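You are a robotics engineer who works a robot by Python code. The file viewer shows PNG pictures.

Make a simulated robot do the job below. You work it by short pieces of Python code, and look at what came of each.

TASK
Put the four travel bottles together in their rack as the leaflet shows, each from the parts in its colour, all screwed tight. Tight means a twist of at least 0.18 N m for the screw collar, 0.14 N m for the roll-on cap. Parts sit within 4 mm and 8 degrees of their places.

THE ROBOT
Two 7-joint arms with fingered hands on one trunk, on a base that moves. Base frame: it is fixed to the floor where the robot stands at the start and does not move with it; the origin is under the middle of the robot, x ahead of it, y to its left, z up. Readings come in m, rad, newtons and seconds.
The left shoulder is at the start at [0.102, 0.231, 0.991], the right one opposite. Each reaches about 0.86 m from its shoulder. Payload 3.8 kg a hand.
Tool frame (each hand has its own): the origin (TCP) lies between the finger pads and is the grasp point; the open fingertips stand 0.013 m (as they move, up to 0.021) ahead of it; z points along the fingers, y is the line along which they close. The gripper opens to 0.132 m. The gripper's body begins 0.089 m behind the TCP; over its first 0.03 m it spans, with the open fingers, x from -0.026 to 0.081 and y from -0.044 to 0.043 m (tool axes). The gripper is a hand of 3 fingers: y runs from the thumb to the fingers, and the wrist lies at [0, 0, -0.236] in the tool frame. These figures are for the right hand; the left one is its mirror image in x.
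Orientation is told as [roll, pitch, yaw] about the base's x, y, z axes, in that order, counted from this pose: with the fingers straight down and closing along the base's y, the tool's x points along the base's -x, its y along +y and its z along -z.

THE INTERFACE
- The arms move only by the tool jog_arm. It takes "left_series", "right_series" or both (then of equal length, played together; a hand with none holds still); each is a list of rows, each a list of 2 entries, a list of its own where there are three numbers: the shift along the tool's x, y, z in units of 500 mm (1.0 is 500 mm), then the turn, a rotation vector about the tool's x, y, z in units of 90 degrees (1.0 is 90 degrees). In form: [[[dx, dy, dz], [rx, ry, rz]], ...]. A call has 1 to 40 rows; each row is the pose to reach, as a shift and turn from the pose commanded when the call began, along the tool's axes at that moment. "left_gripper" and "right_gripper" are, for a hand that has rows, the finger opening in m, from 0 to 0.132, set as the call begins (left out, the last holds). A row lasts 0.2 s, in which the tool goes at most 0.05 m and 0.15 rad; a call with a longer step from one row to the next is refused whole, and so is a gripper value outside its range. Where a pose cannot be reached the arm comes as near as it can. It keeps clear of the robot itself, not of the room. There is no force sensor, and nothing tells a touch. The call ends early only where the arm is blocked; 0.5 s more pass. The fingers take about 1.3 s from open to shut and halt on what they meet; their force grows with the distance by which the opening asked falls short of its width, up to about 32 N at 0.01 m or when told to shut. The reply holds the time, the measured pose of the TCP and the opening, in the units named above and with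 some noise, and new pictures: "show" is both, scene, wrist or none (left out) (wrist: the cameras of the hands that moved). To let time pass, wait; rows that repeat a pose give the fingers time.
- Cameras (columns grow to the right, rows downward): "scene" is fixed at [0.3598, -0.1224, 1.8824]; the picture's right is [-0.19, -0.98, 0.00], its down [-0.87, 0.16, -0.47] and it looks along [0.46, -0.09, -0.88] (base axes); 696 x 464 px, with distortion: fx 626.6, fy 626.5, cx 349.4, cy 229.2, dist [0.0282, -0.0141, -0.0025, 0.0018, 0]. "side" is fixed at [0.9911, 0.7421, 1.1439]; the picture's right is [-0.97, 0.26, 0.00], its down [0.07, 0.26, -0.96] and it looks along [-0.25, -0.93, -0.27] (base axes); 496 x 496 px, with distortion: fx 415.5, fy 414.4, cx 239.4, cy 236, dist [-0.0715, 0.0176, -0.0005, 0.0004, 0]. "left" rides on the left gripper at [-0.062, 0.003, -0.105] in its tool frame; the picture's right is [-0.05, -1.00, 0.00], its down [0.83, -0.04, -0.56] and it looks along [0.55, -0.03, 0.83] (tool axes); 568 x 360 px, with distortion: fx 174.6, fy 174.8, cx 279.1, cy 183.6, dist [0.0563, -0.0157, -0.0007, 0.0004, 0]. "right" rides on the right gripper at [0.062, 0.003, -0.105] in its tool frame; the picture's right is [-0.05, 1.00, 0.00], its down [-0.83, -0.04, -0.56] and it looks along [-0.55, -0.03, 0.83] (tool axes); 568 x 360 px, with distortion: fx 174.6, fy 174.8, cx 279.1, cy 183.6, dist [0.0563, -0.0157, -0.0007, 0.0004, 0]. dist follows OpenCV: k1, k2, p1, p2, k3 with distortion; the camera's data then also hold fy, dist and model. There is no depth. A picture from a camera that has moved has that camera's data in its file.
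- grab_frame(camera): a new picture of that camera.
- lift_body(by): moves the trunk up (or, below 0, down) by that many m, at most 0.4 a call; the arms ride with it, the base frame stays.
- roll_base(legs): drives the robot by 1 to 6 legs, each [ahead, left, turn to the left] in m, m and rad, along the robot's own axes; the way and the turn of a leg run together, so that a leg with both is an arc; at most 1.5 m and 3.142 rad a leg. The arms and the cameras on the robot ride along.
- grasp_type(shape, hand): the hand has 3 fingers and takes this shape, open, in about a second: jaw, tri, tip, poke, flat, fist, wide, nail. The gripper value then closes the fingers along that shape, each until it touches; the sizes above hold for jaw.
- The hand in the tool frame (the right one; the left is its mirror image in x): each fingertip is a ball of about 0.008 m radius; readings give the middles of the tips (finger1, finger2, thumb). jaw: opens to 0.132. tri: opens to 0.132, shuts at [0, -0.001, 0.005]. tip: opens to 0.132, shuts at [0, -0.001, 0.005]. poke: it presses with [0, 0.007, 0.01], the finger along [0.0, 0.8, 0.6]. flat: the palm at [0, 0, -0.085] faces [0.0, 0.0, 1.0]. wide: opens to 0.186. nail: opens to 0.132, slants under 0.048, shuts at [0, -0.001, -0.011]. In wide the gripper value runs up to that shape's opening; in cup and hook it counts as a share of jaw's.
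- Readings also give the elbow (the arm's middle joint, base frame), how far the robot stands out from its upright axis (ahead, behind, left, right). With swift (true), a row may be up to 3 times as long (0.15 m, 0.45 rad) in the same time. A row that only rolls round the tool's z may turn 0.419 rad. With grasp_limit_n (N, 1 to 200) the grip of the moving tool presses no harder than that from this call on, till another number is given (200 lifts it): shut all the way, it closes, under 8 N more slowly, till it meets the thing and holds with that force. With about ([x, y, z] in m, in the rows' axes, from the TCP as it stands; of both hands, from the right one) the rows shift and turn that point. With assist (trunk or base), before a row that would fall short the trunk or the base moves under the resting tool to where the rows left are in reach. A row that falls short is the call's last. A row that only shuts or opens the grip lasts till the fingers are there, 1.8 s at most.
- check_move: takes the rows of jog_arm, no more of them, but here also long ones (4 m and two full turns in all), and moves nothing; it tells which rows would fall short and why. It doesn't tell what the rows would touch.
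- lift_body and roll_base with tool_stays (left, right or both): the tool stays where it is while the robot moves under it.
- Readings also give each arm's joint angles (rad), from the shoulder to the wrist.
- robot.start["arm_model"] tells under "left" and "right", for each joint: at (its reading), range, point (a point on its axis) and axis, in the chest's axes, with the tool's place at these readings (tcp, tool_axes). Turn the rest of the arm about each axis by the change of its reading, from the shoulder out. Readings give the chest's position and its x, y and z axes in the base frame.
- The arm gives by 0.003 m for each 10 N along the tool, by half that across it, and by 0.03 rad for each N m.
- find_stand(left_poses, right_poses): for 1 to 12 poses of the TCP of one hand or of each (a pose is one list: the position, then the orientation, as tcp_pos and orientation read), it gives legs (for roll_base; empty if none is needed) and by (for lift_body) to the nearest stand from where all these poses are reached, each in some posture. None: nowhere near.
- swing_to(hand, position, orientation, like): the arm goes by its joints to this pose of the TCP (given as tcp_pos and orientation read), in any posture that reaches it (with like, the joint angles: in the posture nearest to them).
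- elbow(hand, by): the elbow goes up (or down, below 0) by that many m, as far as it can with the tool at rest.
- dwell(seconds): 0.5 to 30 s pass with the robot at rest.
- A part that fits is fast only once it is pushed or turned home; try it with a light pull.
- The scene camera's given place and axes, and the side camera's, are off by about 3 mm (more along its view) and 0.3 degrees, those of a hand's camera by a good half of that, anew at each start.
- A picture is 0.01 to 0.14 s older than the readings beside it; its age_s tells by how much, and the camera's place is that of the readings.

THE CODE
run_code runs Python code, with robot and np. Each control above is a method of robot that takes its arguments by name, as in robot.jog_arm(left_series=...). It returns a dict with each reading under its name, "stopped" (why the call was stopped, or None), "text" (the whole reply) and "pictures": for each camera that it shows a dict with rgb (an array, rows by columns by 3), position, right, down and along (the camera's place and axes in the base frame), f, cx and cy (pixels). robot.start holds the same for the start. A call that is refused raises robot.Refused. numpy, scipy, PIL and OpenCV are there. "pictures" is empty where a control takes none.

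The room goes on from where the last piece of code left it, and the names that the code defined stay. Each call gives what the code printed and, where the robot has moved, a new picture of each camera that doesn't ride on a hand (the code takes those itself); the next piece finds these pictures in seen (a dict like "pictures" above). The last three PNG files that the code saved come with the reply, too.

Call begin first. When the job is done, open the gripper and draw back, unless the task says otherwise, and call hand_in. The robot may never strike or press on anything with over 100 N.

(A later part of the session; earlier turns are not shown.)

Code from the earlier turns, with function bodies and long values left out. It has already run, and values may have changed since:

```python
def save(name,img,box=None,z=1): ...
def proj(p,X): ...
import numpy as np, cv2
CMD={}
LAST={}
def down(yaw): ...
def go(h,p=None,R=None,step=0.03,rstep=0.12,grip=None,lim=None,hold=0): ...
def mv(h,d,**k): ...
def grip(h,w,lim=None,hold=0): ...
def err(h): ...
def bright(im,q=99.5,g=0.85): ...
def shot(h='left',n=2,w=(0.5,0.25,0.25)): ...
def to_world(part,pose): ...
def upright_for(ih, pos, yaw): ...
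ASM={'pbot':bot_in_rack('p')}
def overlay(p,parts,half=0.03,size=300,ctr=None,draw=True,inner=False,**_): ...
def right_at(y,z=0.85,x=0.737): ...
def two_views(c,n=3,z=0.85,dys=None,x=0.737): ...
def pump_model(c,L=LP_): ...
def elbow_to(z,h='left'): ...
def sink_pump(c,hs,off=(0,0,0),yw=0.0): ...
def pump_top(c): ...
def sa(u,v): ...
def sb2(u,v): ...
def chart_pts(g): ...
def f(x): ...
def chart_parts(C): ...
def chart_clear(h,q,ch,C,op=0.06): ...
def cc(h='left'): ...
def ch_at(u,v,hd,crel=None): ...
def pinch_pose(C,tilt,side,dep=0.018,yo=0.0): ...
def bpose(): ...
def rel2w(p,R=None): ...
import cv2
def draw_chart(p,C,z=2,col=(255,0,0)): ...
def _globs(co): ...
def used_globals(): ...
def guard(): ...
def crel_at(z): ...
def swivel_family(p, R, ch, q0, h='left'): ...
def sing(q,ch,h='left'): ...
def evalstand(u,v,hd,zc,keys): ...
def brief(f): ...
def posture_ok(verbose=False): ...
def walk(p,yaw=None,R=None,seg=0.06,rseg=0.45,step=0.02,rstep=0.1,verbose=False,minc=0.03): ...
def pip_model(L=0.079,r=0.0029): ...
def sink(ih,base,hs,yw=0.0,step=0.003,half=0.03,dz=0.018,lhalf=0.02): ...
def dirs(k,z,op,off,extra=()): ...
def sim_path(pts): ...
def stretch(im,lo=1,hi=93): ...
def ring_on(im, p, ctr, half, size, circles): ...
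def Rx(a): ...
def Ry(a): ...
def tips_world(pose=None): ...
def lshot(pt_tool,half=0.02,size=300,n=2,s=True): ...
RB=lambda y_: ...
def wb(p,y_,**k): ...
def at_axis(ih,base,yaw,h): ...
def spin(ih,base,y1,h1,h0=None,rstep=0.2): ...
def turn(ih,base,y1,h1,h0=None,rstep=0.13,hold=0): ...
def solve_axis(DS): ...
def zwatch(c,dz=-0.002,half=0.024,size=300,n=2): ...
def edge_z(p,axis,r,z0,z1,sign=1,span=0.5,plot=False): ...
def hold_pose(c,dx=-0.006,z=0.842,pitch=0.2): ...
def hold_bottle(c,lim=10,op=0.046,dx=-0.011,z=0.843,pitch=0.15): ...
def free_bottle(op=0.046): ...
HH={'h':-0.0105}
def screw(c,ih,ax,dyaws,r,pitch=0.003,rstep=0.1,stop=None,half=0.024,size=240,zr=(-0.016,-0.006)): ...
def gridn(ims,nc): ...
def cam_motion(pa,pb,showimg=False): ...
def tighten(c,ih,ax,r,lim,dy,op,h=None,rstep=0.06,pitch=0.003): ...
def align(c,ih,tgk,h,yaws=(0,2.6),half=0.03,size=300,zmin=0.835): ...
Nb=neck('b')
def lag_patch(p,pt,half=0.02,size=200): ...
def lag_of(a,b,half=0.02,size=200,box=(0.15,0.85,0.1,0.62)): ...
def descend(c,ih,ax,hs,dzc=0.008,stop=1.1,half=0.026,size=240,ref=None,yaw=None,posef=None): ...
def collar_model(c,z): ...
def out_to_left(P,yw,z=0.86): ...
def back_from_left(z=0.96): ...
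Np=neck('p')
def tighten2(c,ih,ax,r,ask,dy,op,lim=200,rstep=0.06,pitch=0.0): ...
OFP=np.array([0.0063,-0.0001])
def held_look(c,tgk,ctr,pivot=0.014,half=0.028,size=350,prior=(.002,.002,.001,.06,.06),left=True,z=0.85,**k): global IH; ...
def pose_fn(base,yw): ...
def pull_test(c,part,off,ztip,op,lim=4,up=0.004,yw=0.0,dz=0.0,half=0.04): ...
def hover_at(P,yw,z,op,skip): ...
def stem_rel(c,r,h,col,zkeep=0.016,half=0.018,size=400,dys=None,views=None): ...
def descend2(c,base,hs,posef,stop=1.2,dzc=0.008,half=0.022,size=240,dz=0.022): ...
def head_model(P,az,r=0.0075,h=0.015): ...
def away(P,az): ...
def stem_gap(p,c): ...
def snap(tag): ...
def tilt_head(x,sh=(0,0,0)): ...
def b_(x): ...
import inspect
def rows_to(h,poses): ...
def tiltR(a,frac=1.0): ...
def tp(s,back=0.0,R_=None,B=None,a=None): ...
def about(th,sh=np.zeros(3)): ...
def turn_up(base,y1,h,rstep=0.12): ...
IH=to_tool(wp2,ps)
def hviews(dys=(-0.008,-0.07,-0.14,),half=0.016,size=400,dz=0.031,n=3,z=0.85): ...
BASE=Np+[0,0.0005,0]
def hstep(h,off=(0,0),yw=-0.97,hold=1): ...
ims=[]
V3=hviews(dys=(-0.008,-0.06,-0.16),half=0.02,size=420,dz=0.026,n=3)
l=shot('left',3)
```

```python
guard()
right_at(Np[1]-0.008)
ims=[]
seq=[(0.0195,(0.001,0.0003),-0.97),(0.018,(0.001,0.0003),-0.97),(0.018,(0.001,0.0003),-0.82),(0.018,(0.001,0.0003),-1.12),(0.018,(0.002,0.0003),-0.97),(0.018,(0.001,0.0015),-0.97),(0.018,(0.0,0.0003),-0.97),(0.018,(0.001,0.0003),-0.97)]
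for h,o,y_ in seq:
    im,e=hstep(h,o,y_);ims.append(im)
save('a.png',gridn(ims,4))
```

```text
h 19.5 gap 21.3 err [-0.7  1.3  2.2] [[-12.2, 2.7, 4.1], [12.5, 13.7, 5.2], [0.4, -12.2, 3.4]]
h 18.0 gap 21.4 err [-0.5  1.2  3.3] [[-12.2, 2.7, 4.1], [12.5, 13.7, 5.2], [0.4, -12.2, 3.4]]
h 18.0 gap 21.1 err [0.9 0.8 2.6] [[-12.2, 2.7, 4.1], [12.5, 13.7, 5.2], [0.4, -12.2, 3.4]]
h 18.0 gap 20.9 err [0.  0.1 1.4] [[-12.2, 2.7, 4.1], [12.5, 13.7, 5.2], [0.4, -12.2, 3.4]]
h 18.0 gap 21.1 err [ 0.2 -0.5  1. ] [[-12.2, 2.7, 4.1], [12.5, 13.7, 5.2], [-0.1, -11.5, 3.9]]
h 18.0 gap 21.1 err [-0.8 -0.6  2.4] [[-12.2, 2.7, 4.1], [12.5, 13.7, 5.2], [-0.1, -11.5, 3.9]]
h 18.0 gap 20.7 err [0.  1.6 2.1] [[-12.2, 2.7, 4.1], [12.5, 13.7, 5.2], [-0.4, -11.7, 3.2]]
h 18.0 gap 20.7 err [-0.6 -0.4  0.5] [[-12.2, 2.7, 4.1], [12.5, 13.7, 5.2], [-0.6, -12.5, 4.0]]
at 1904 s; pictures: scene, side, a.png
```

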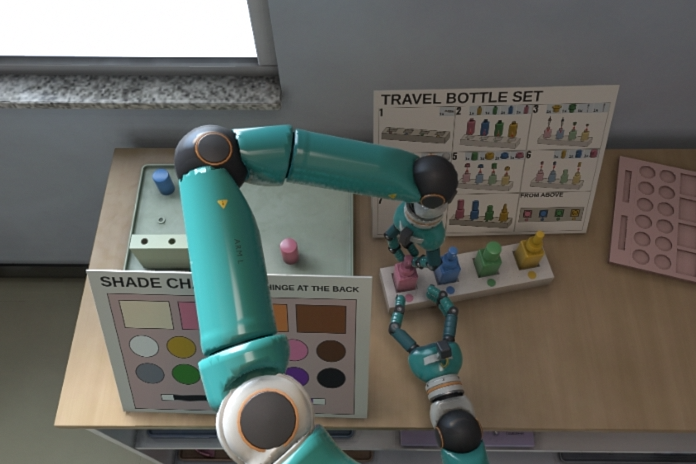

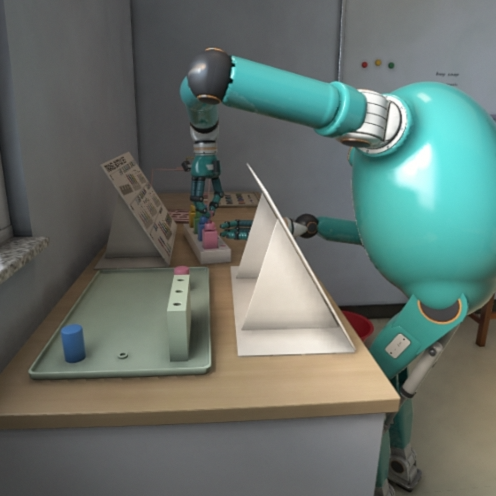

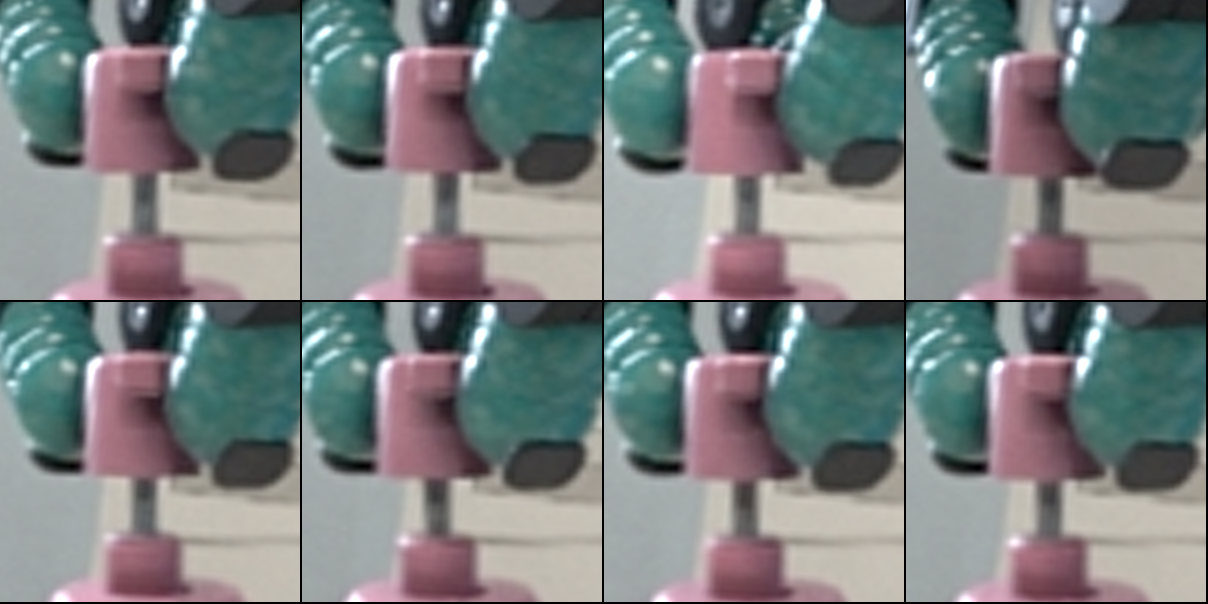

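```python
guard()
def big(p_,half=0.035,size=420,dz=0.008):
    im=np.ascontiguousarray(overlay(p_,[],half,size,Np+[0,0,dz],draw=0))
    for y in range(0,size,30): cv2.line(im,(0,y),(12,y),(255,0,0),1)
    return im
ims=[big(shot('right',2))]
for h in (0.020,0.0225):
    im,e=hstep(h,(0.0007,0.0003));ims.append(big(shot('right',2)))
save('a.png',np.hstack(ims))
```

```text
h 20.0 gap 20.7 err [-0.4 -0.4 -1.1] [[-12.2, 2.7, 4.1], [12.5, 13.7, 5.2], [-0.6, -12.5, 4.0]]
h 22.5 gap 23.0 err [-0.4 -0.   0.4] [[-12.2, 2.7, 4.1], [12.5, 13.7, 5.2], [-0.6, -12.5, 4.0]]
at 1906 s; pictures: scene, side, a.png
```

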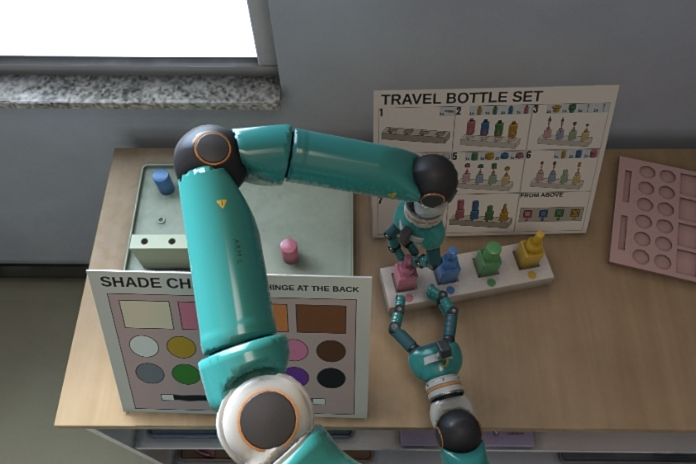

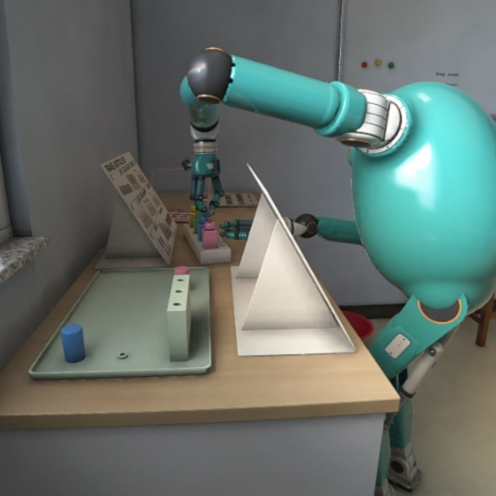

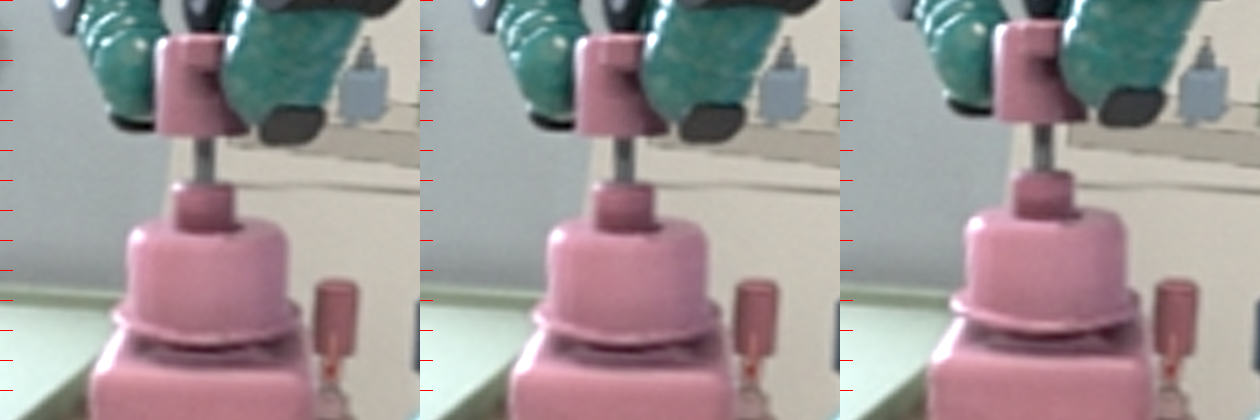

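```python
guard()
ims=[]
im,e=hstep(0.0185,(0.0007,0.0003));ims.append(im)
grip('left',0.0,lim=14,hold=3)
for h in (0.0185,0.017,0.016,0.015,0.014,0.013):
    im,e=hstep(h,(0.0007,0.0003));ims.append(im)
    if e[2]>5: break
save('a.png',gridn(ims,4))
```

```text
h 18.5 gap 20.8 err [-0.6  1.   0.9] [[-12.2, 2.7, 4.1], [12.5, 13.7, 5.2], [-0.6, -12.5, 4.0]]
h 18.5 gap 20.8 err [-0.8  1.   0.6] [[-12.2, -2.4, 2.0], [12.5, 13.7, 5.2], [-0.2, -10.7, 3.0]]
h 17.0 gap 20.7 err [0.2 0.5 2.4] [[-12.2, -2.4, 2.0], [12.5, 13.7, 5.2], [-0.2, -10.7, 3.0]]
h 16.0 gap 20.6 err [0.1 0.4 3. ] [[-12.2, -2.4, 2.0], [11.8, 14.4, 3.6], [-0.2, -10.7, 3.0]]
h 15.0 gap 20.7 err [ 0.  -0.2  2.7] [[-12.2, -2.4, 2.0], [11.8, 14.4, 3.6], [-0.2, -10.7, 3.0]]
h 14.0 gap 20.4 err [-0.1 -0.3  3.3] [[-12.2, -2.4, 2.0], [11.3, 13.6, 3.7], [-0.2, -10.7, 3.0]]
h 13.0 gap 18.8 err [-0.6 -0.8  3.9] [[-12.2, -2.4, 2.0], [11.3, 13.6, 3.7], [-0.2, -10.7, 3.0]]
at 1912 s; pictures: scene, side, a.png
```

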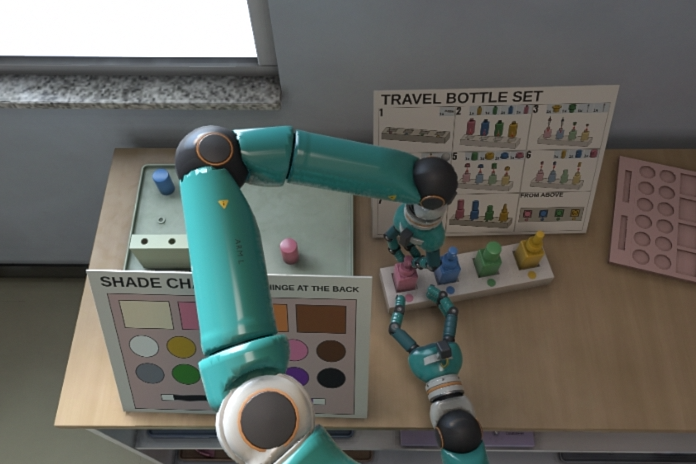

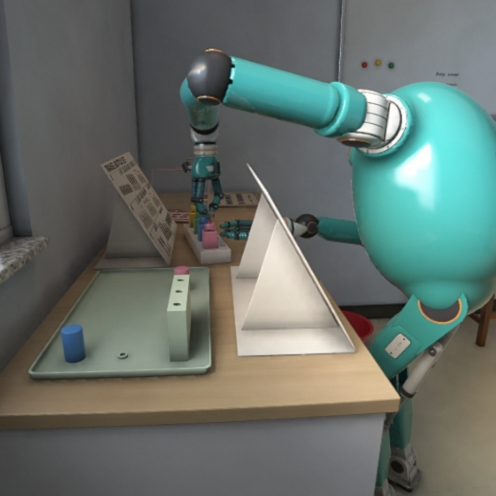

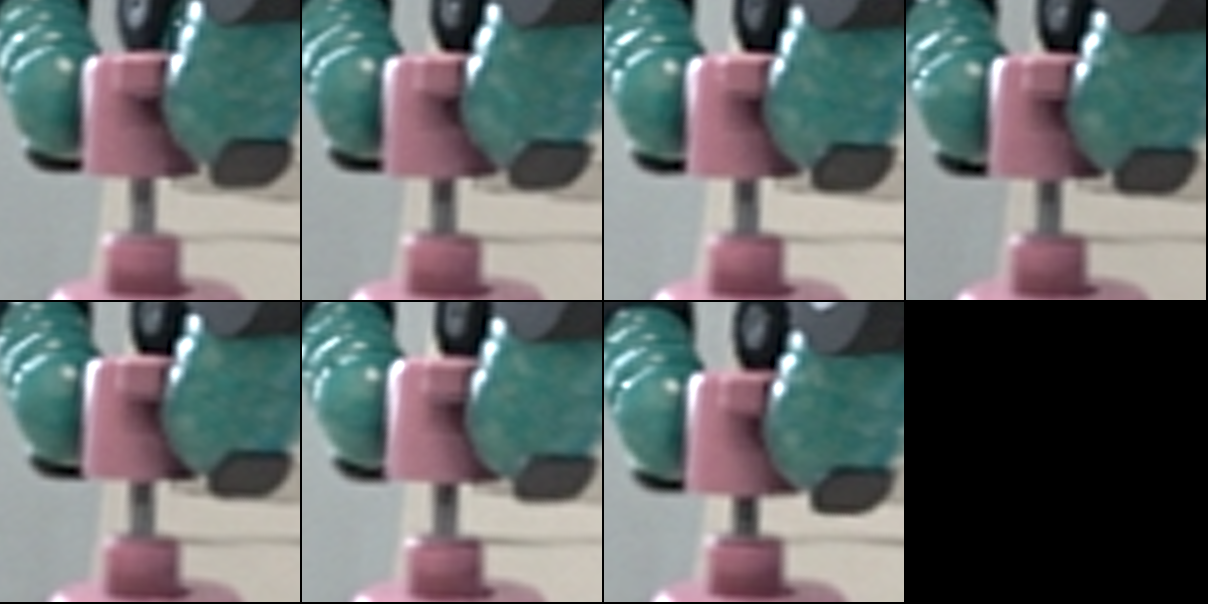

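```python
guard()
ims=[]
for h in (0.012,0.011,0.010,0.009,0.008,0.007):
    im,e=hstep(h,(0.0007,0.0003));ims.append(im)
    if e[2]>5.2: break
save('a.png',gridn(ims,4))
```

```text
h 12.0 gap 17.8 err [-0.4  0.9  3.7] [[-12.2, -2.4, 2.0], [11.3, 13.6, 3.7], [-0.2, -10.7, 3.0]]
h 11.0 gap 17.3 err [-0.7  0.7  4.4] [[-12.2, -2.4, 2.0], [11.6, 14.1, 3.6], [-0.2, -10.7, 3.0]]
h 10.0 gap 17.1 err [-1.5 -0.3  3. ] [[-12.2, -2.4, 2.0], [11.6, 14.1, 3.6], [-0.2, -10.7, 3.0]]
h 9.0 gap 17.1 err [-1.5 -0.2  3.9] [[-12.2, -2.4, 2.0], [11.6, 14.1, 3.6], [-0.2, -10.7, 3.0]]
h 8.0 gap 17.0 err [-1.5 -0.2  4.5] [[-12.2, -2.4, 2.0], [11.6, 14.1, 3.6], [-0.9, -9.6, 3.3]]
h 7.0 gap 17.0 err [-1.2  0.5  6.4] [[-12.2, -2.4, 2.0], [11.6, 14.1, 3.6], [-0.9, -9.6, 3.3]]
at 1915 s; pictures: scene, side, a.png
```

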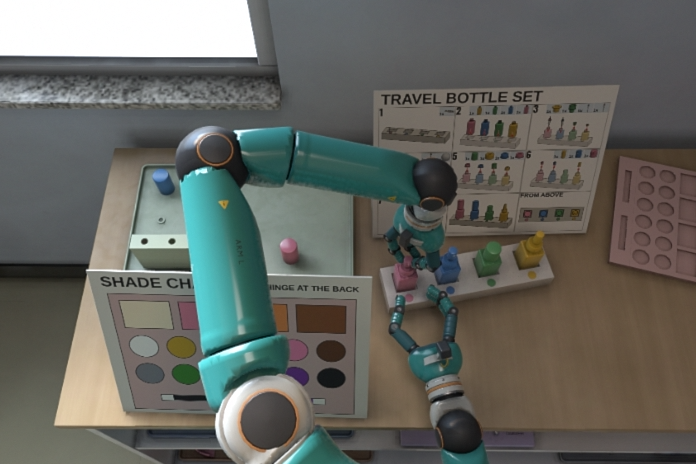

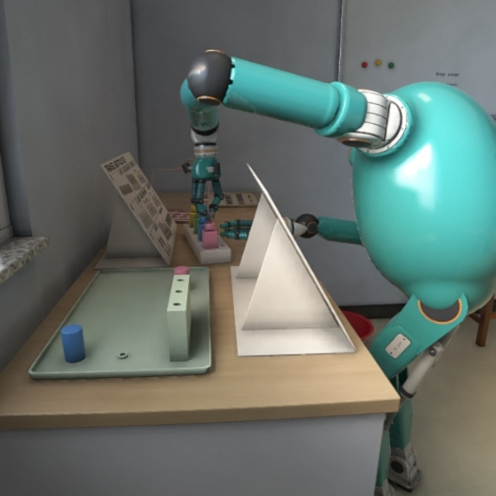

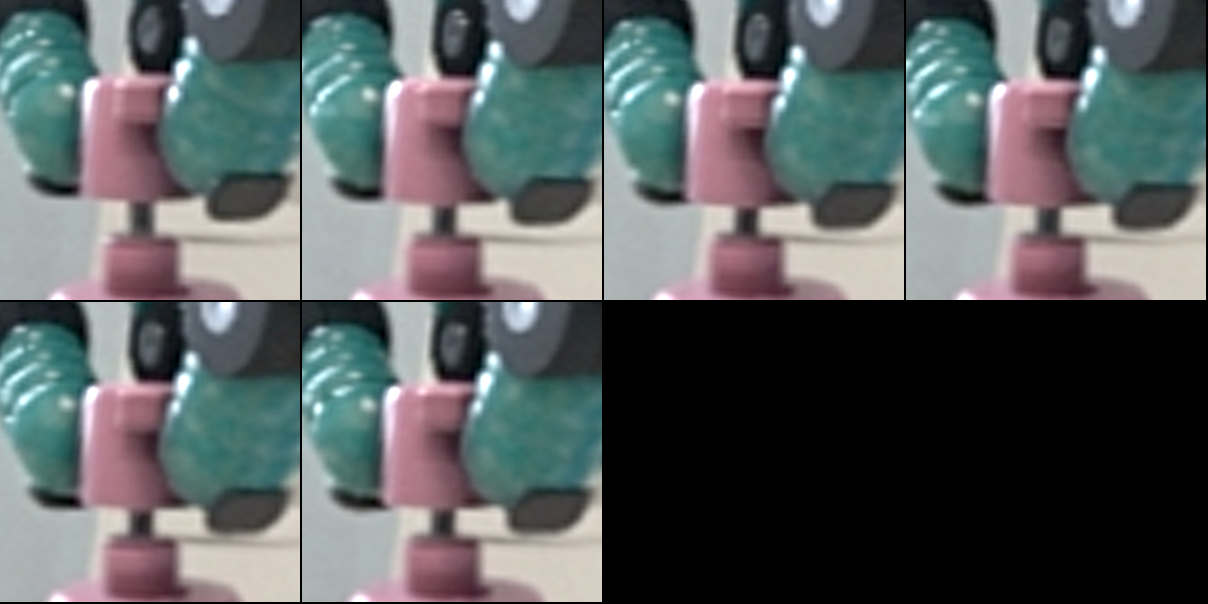

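```python
guard()
im,e=hstep(0.0125,(0.0002,0.0003));ims=[big(shot('right',2))]
im,e=hstep(0.0165,(0.0002,0.0003));ims.append(big(shot('right',2)))
im,e=hstep(0.0125,(0.0002,0.0003))
grip('left',0.026,lim=200,hold=2)
mv('left',[0,0,0.035],step=0.008,hold=1)
ims.append(big(shot('right',2)))
save('b.png',np.hstack(ims))
V3=two_views('p',dys=(-0.008,-0.07,-0.16));l=shot('left',3)
PH=head_model(Np+[0,0.0005,0.0175],0,0.0076,0.0158)
save('a.png',np.hstack([overlay(p,[PH],0.02,330,Np+[0,0,0.022]) for p in V3+[l]]))
print([np.degrees(np.arctan2(*(Np-p['position'])[1::-1])).round(1) for p in V3+[l]])
```

```text
h 12.5 gap 16.9 err [0.  0.4 2.5] [[-12.2, -2.4, 2.0], [11.8, 13.7, 4.5], [0.0, -11.0, 2.7]]
h 16.5 gap 18.2 err [0.  1.4 0.4] [[-12.2, -2.4, 2.0], [11.8, 13.7, 4.5], [0.3, -9.7, 2.0]]
h 12.5 gap 17.6 err [-0.7 -0.2  3.2] [[-12.2, -2.4, 2.0], [11.8, 13.7, 4.5], [0.3, -9.7, 2.0]]
[np.float64(5.4), np.float64(25.8), np.float64(46.6), np.float64(124.8)]
at 1924 s; pictures: scene, side, b.png, a.png
```

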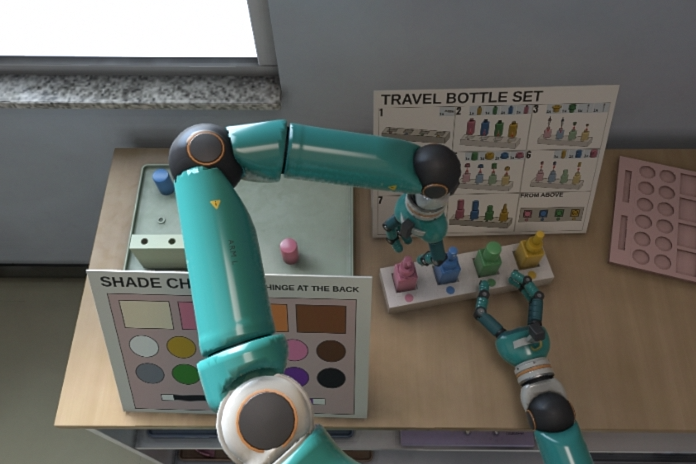

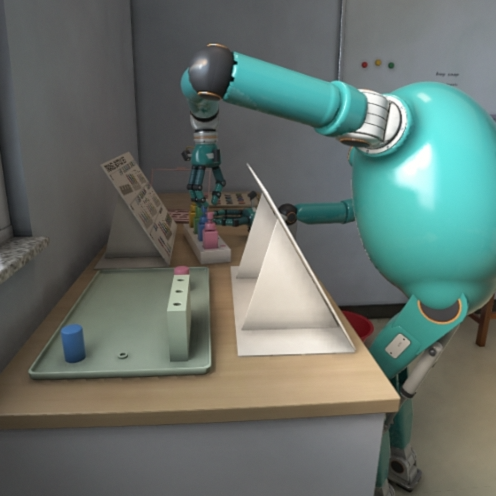

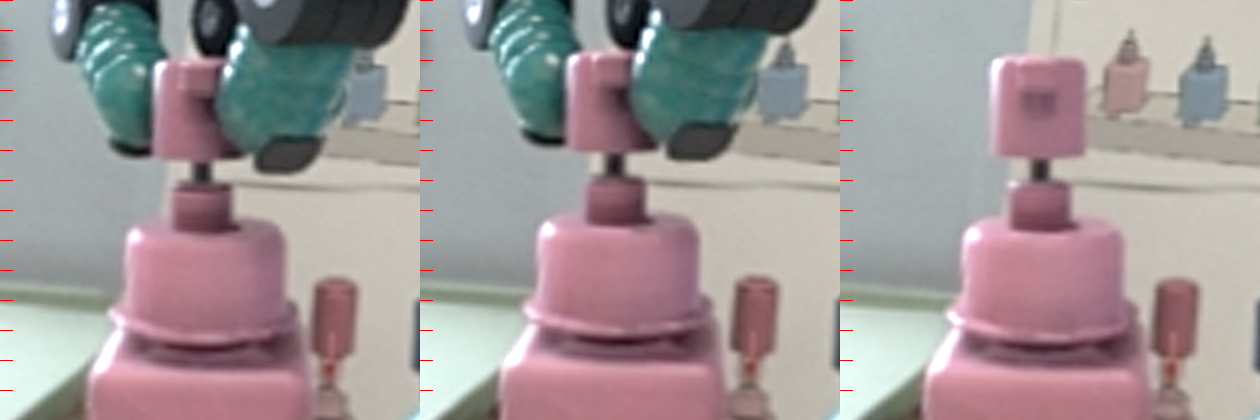

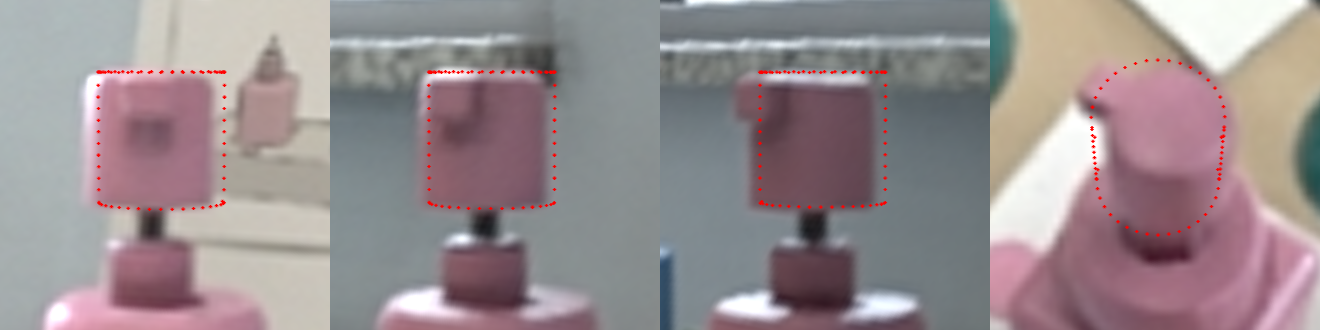

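```python
guard()
ASM['phead']=head_model(Np+[0,0.0015,0.0175],0,0.0076,0.0158)
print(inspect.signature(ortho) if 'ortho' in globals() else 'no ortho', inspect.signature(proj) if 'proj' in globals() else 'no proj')
grip('left',0.06,lim=200)
walk(Np+[-0.012,-0.035,0.075],1.2)
l=shot('left',3)
def topview(p,ctr,half,size):
    xs=np.linspace(-half,half,size)
    X=np.stack([ctr[0]-xs[:,None]+0*xs[None,:],ctr[1]-xs[None,:]+0*xs[:,None],np.full((size,size),ctr[2])],-1).reshape(-1,3)
    uv=proj(p,X).reshape(size,size,2).astype(np.float32)
    return cv2.remap(np.asarray(p['rgb']).astype(np.uint8),uv[...,0],uv[...,1],cv2.INTER_CUBIC)
save('b.png',l['rgb'],z=2)
ims=[np.ascontiguousarray(stretch(topview(l,Np+[0,0.001,dz],0.03,480),1,99)) for dz in(0.0325,-0.0143)]
for im in ims:
    for k in range(0,480,60): cv2.line(im,(k,0),(k,479),(255,255,0),1) if k in(60,240,420) else None
    cv2.line(im,(0,380),(479,380),(255,255,0),1)
save('a.png',np.hstack(ims));print(l['position'])
```

```text
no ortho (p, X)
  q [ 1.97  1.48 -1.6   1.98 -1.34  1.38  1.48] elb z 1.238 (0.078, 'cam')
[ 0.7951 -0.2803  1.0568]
at 1931 s; pictures: scene, side, b.png, a.png
```

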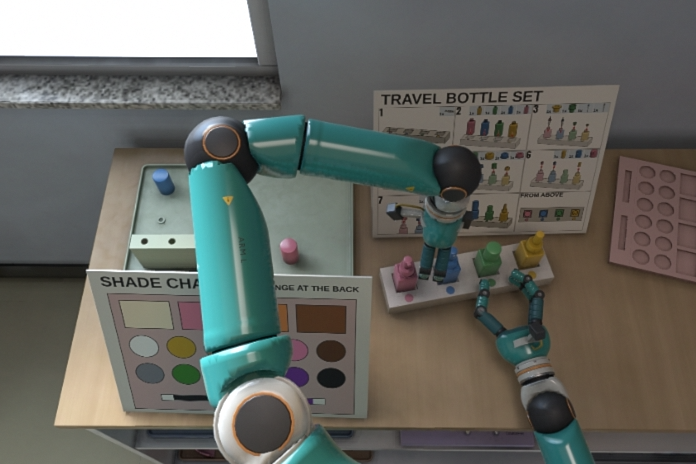

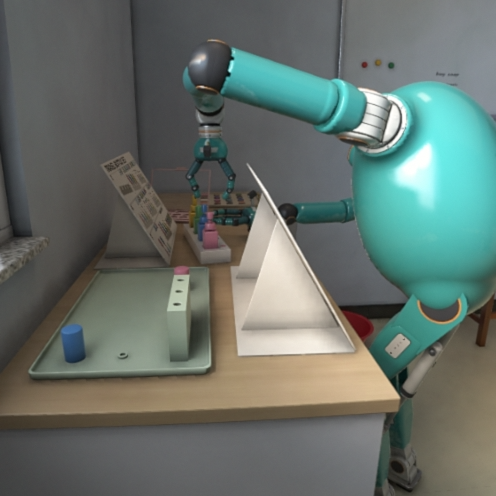

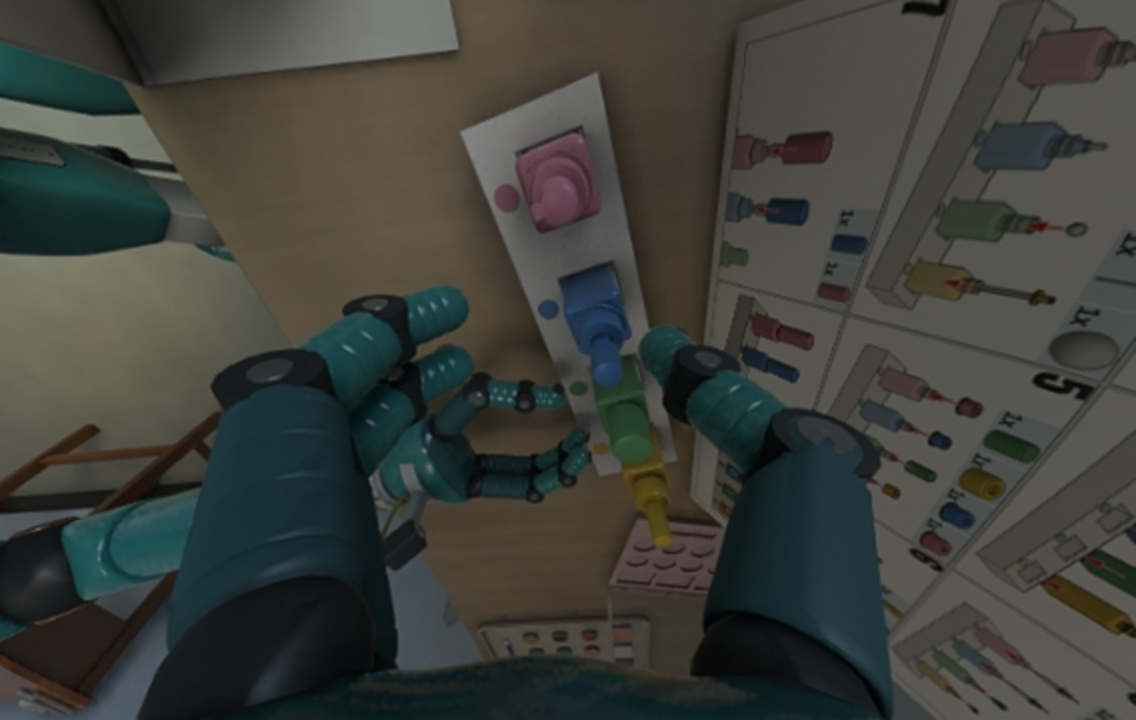

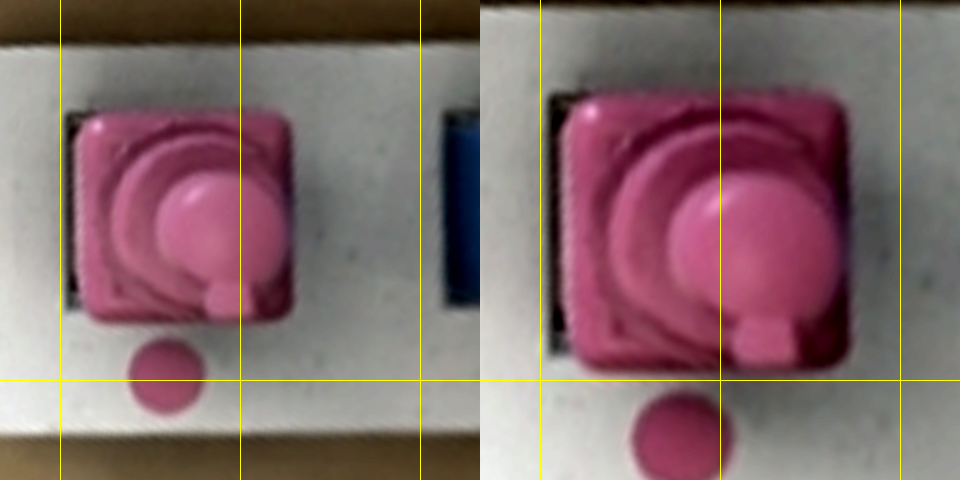

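```python
guard()
PC=Np+[0.0003,0.0023,0]
def ph_pose(yw,zt=0.0265):
    R_=down(yw);return np.r_[(PC-R_@np.r_[OFP,0])[:2],Np[2]+zt+0.0047],R_
walk(ph_pose(-0.35,0.06)[0],-0.35)
grip('left',0.026,lim=200,hold=1)
right_at(Np[1]+0.003 if 0 else Np[1]-0.008)
go('left',*ph_pose(-0.35),step=0.006,hold=1)
c_=Np+[0,0,0.02]
ims=[overlay(shot('right',2),[],0.025,330,c_,draw=0)]
grip('left',0.0,lim=6,hold=4);ims.append(overlay(shot('right',2),[],0.025,330,c_,draw=0))
go('left',*ph_pose(-0.35-0.125),step=0.002,rstep=0.03,hold=1);LAST['yaw']=-0.475
print(err('left'));ims.append(overlay(shot('right',2),[],0.025,330,c_,draw=0))
grip('left',0.026,lim=200,hold=2);mv('left',[0,0,0.035],step=0.008,hold=1)
ims.append(overlay(shot('right',2),[],0.025,330,c_,draw=0))
save('b.png',np.hstack(ims))
grip('left',0.06,lim=200)
walk(Np+[-0.022,-0.052,0.075],1.2)
def topshow(dzs=(0.0325,-0.0143),N_=None):
    l=shot('left',4);N_=Np if N_ is None else N_
    ims=[np.ascontiguousarray(stretch(topview(l,N_+[0,0.001,dz],0.03,480),1,99)) for dz in dzs]
    print(l['position']-N_);return ims
save('a.png',np.hstack(topshow()))
```

```text
q [ 1.84  1.59 -1.49  2.03 -1.38  1.4  -0.13] elb z 1.223 (0.068, 'hand')
(array([-0.2207,  1.9238,  0.1102]), array([-2.6928, -0.8653,  0.998 ]))
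  q [ 1.94  1.42 -1.55  1.95 -1.35  1.41  1.52] elb z 1.233 (0.082, 'cam')
[-0.001   0.007   0.1797]
at 1953 s; pictures: scene, side, b.png, a.png
```

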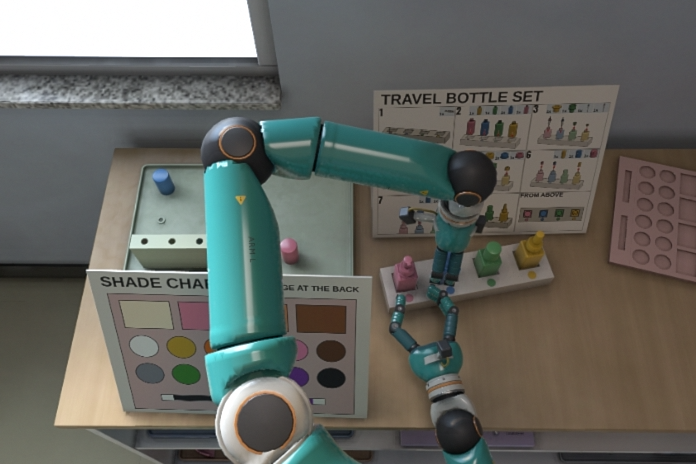

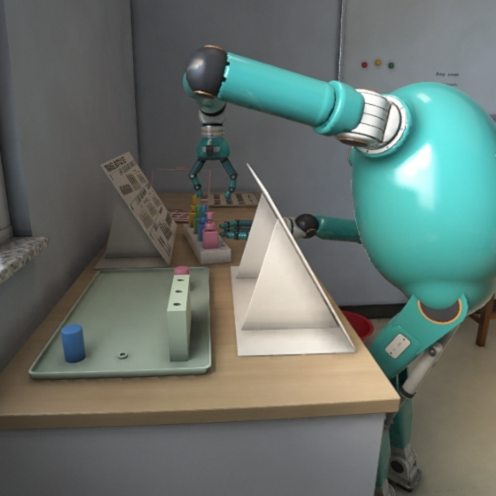

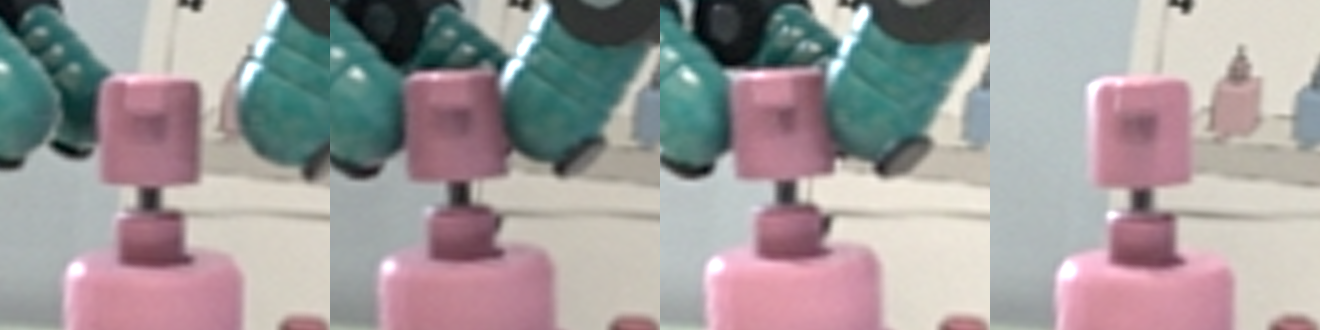

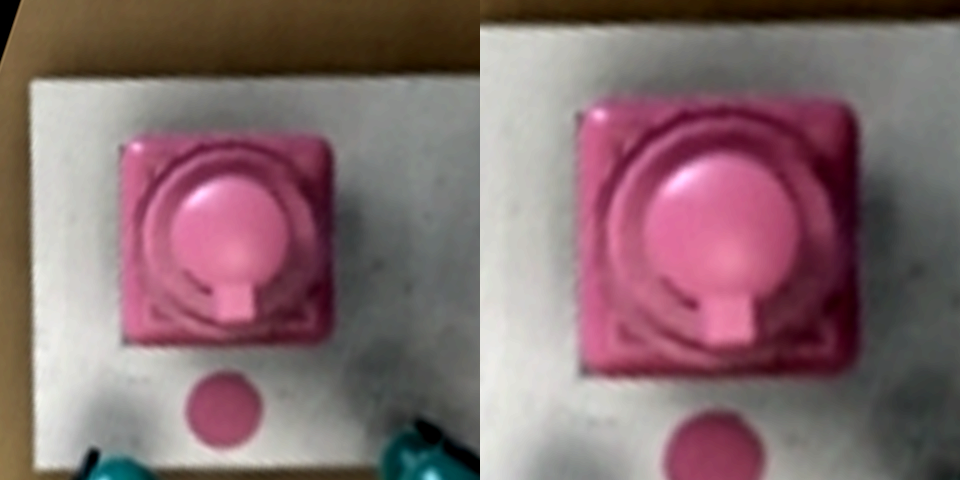

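```python
guard()
PC=Np+[0.0006,0.002,0]
def twist_head(dy,lim=9,y0=-0.3,push=0.0015):
    walk(ph_pose(y0,0.06)[0],y0)
    grip('left',0.026,lim=200,hold=1)
    go('left',*ph_pose(y0),step=0.006,hold=1)
    c_=Np+[0,0,0.02];sh=lambda:overlay(shot('right',2),[],0.025,330,c_,draw=0)
    ims=[sh()]
    grip('left',0.0,lim=lim,hold=4);go('left',*ph_pose(y0,0.0265-push),step=0.001,hold=1);ims.append(sh())
    go('left',*ph_pose(y0+dy,0.0265-push),step=0.002,rstep=0.03,hold=1);LAST['yaw']=y0+dy
    print(err('left'));ims.append(sh())
    grip('left',0.026,lim=200,hold=2);mv('left',[0,0,0.035],step=0.008,hold=1)
    ims.append(sh());save('b.png',np.hstack(ims))
    grip('left',0.06,lim=200)
    walk(Np+[-0.022,-0.057,0.075],1.2)
    save('a.png',np.hstack(topshow()))
twist_head(-0.14)
```

```text
q [ 1.81  1.59 -1.47  2.03 -1.38  1.4  -0.09] elb z 1.224 (0.068, 'hand')
(array([-0.715 ,  0.4244,  0.7102]), array([-0.,  0.,  4.]))
  q [ 1.94  1.4  -1.55  1.94 -1.35  1.4   1.52] elb z 1.235 (0.084, 'cam')
[-0.0012  0.0022  0.1789]
at 1975 s; pictures: scene, side, b.png, a.png
```

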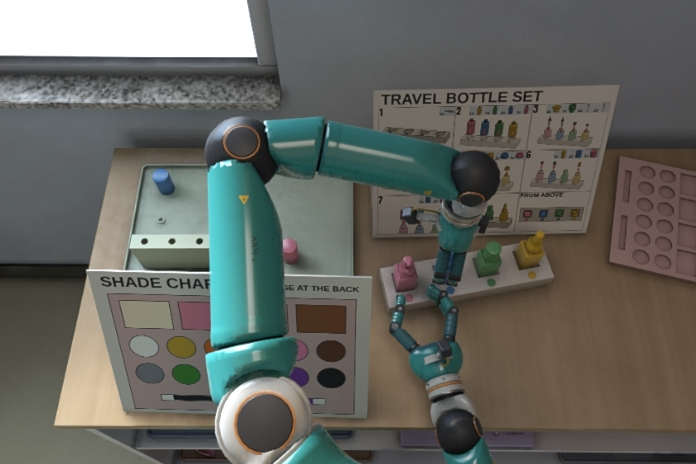

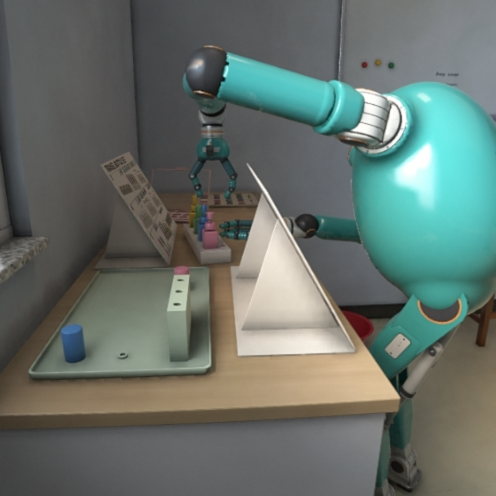

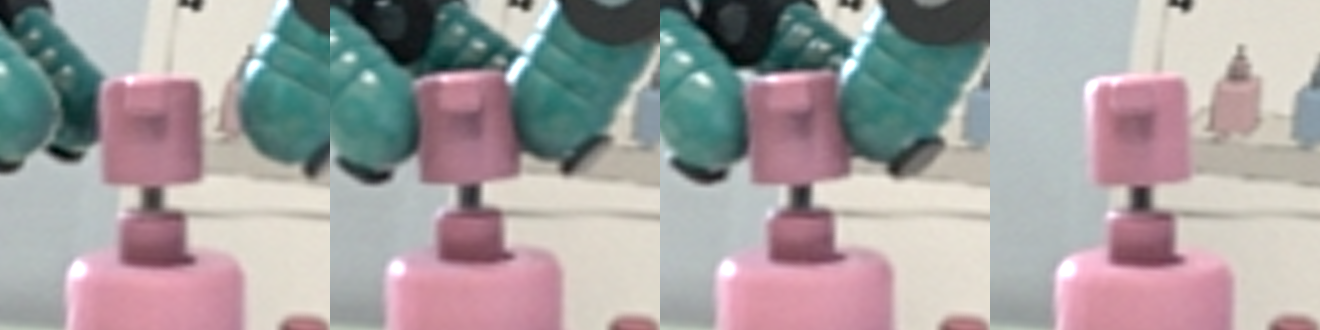

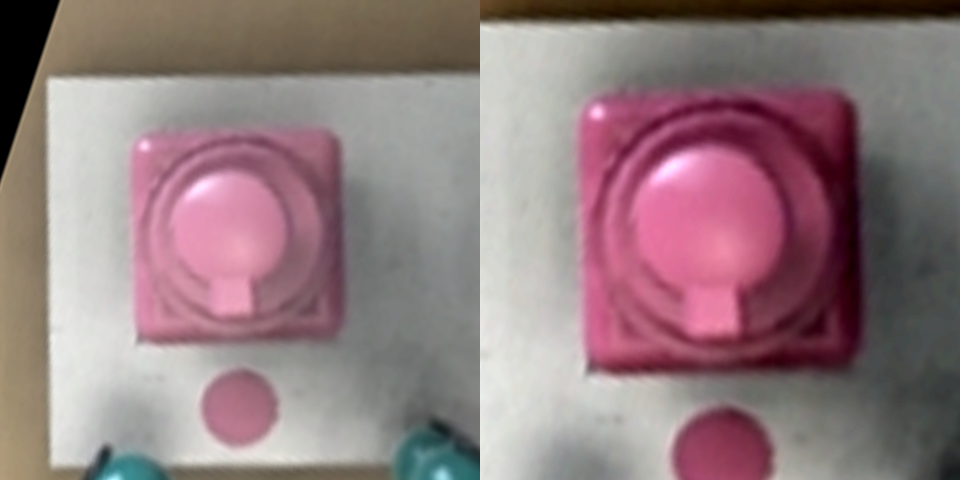

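```python
guard()
walk(Np+[0,0.02,0.085],0.3)
ims=[];VB=[]
for dy in (0.04,0.007,-0.03):
    right_at(Nb[1]+dy);p=shot('right',4);VB.append(p)
    ims.append(stretch(overlay(p,[],0.014,420,Nb+[0,0,0.027],draw=0),1,99.8))
    print(np.degrees(np.arctan2(*(Nb-p['position'])[1::-1])).round(1))
save('a.png',np.hstack(ims))
```

```text
q [ 1.86  1.66 -1.47  2.09 -1.34  1.43  0.51] elb z 1.232 (0.041, 'fing')
-11.6
0.2
13.3
at 1980 s; pictures: scene, side, a.png
```

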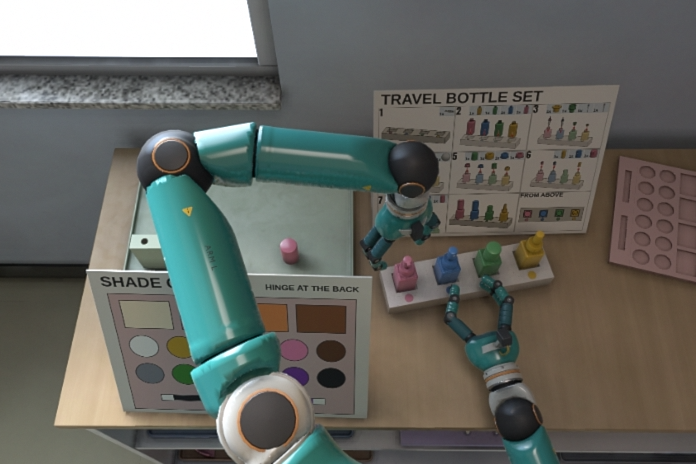

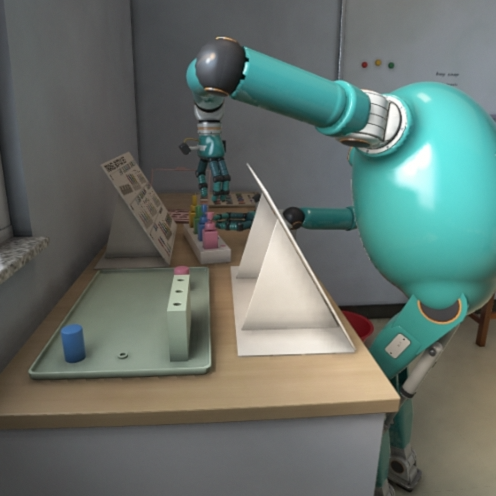

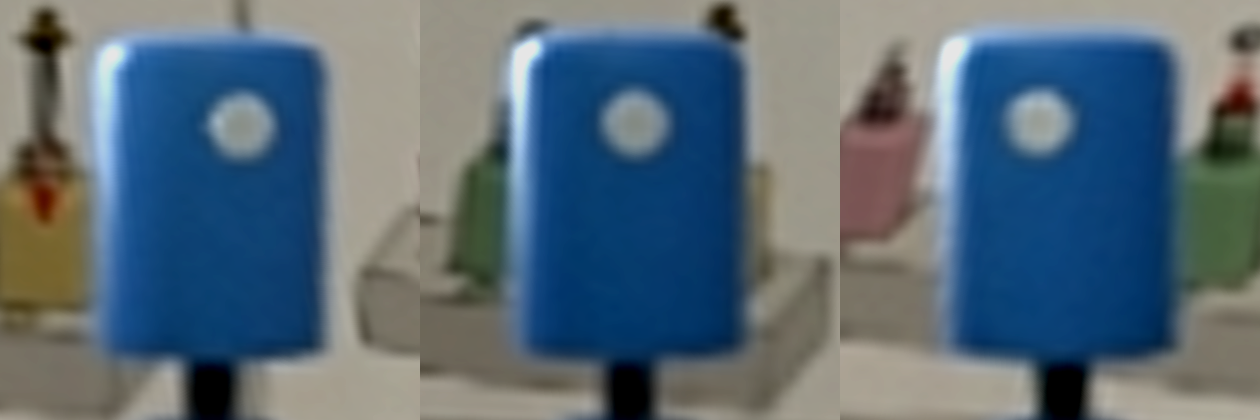

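```python
guard()
right_at(-0.47)
walk(Nb+[-0.022,-0.057,0.08],1.2)
save('a.png',np.hstack(topshow(N_=Nb,dzs=(0.036,-0.0143))))
save('b.png',stretch(shot('left',3)['rgb'],1,99),z=2)
```

```text
q [ 1.94  1.17 -1.53  1.65 -1.34  1.44  1.46] elb z 1.224 (0.104, 'upper')
[-0.0009  0.0016  0.1845]
at 1985 s; pictures: scene, side, a.png, b.png
```

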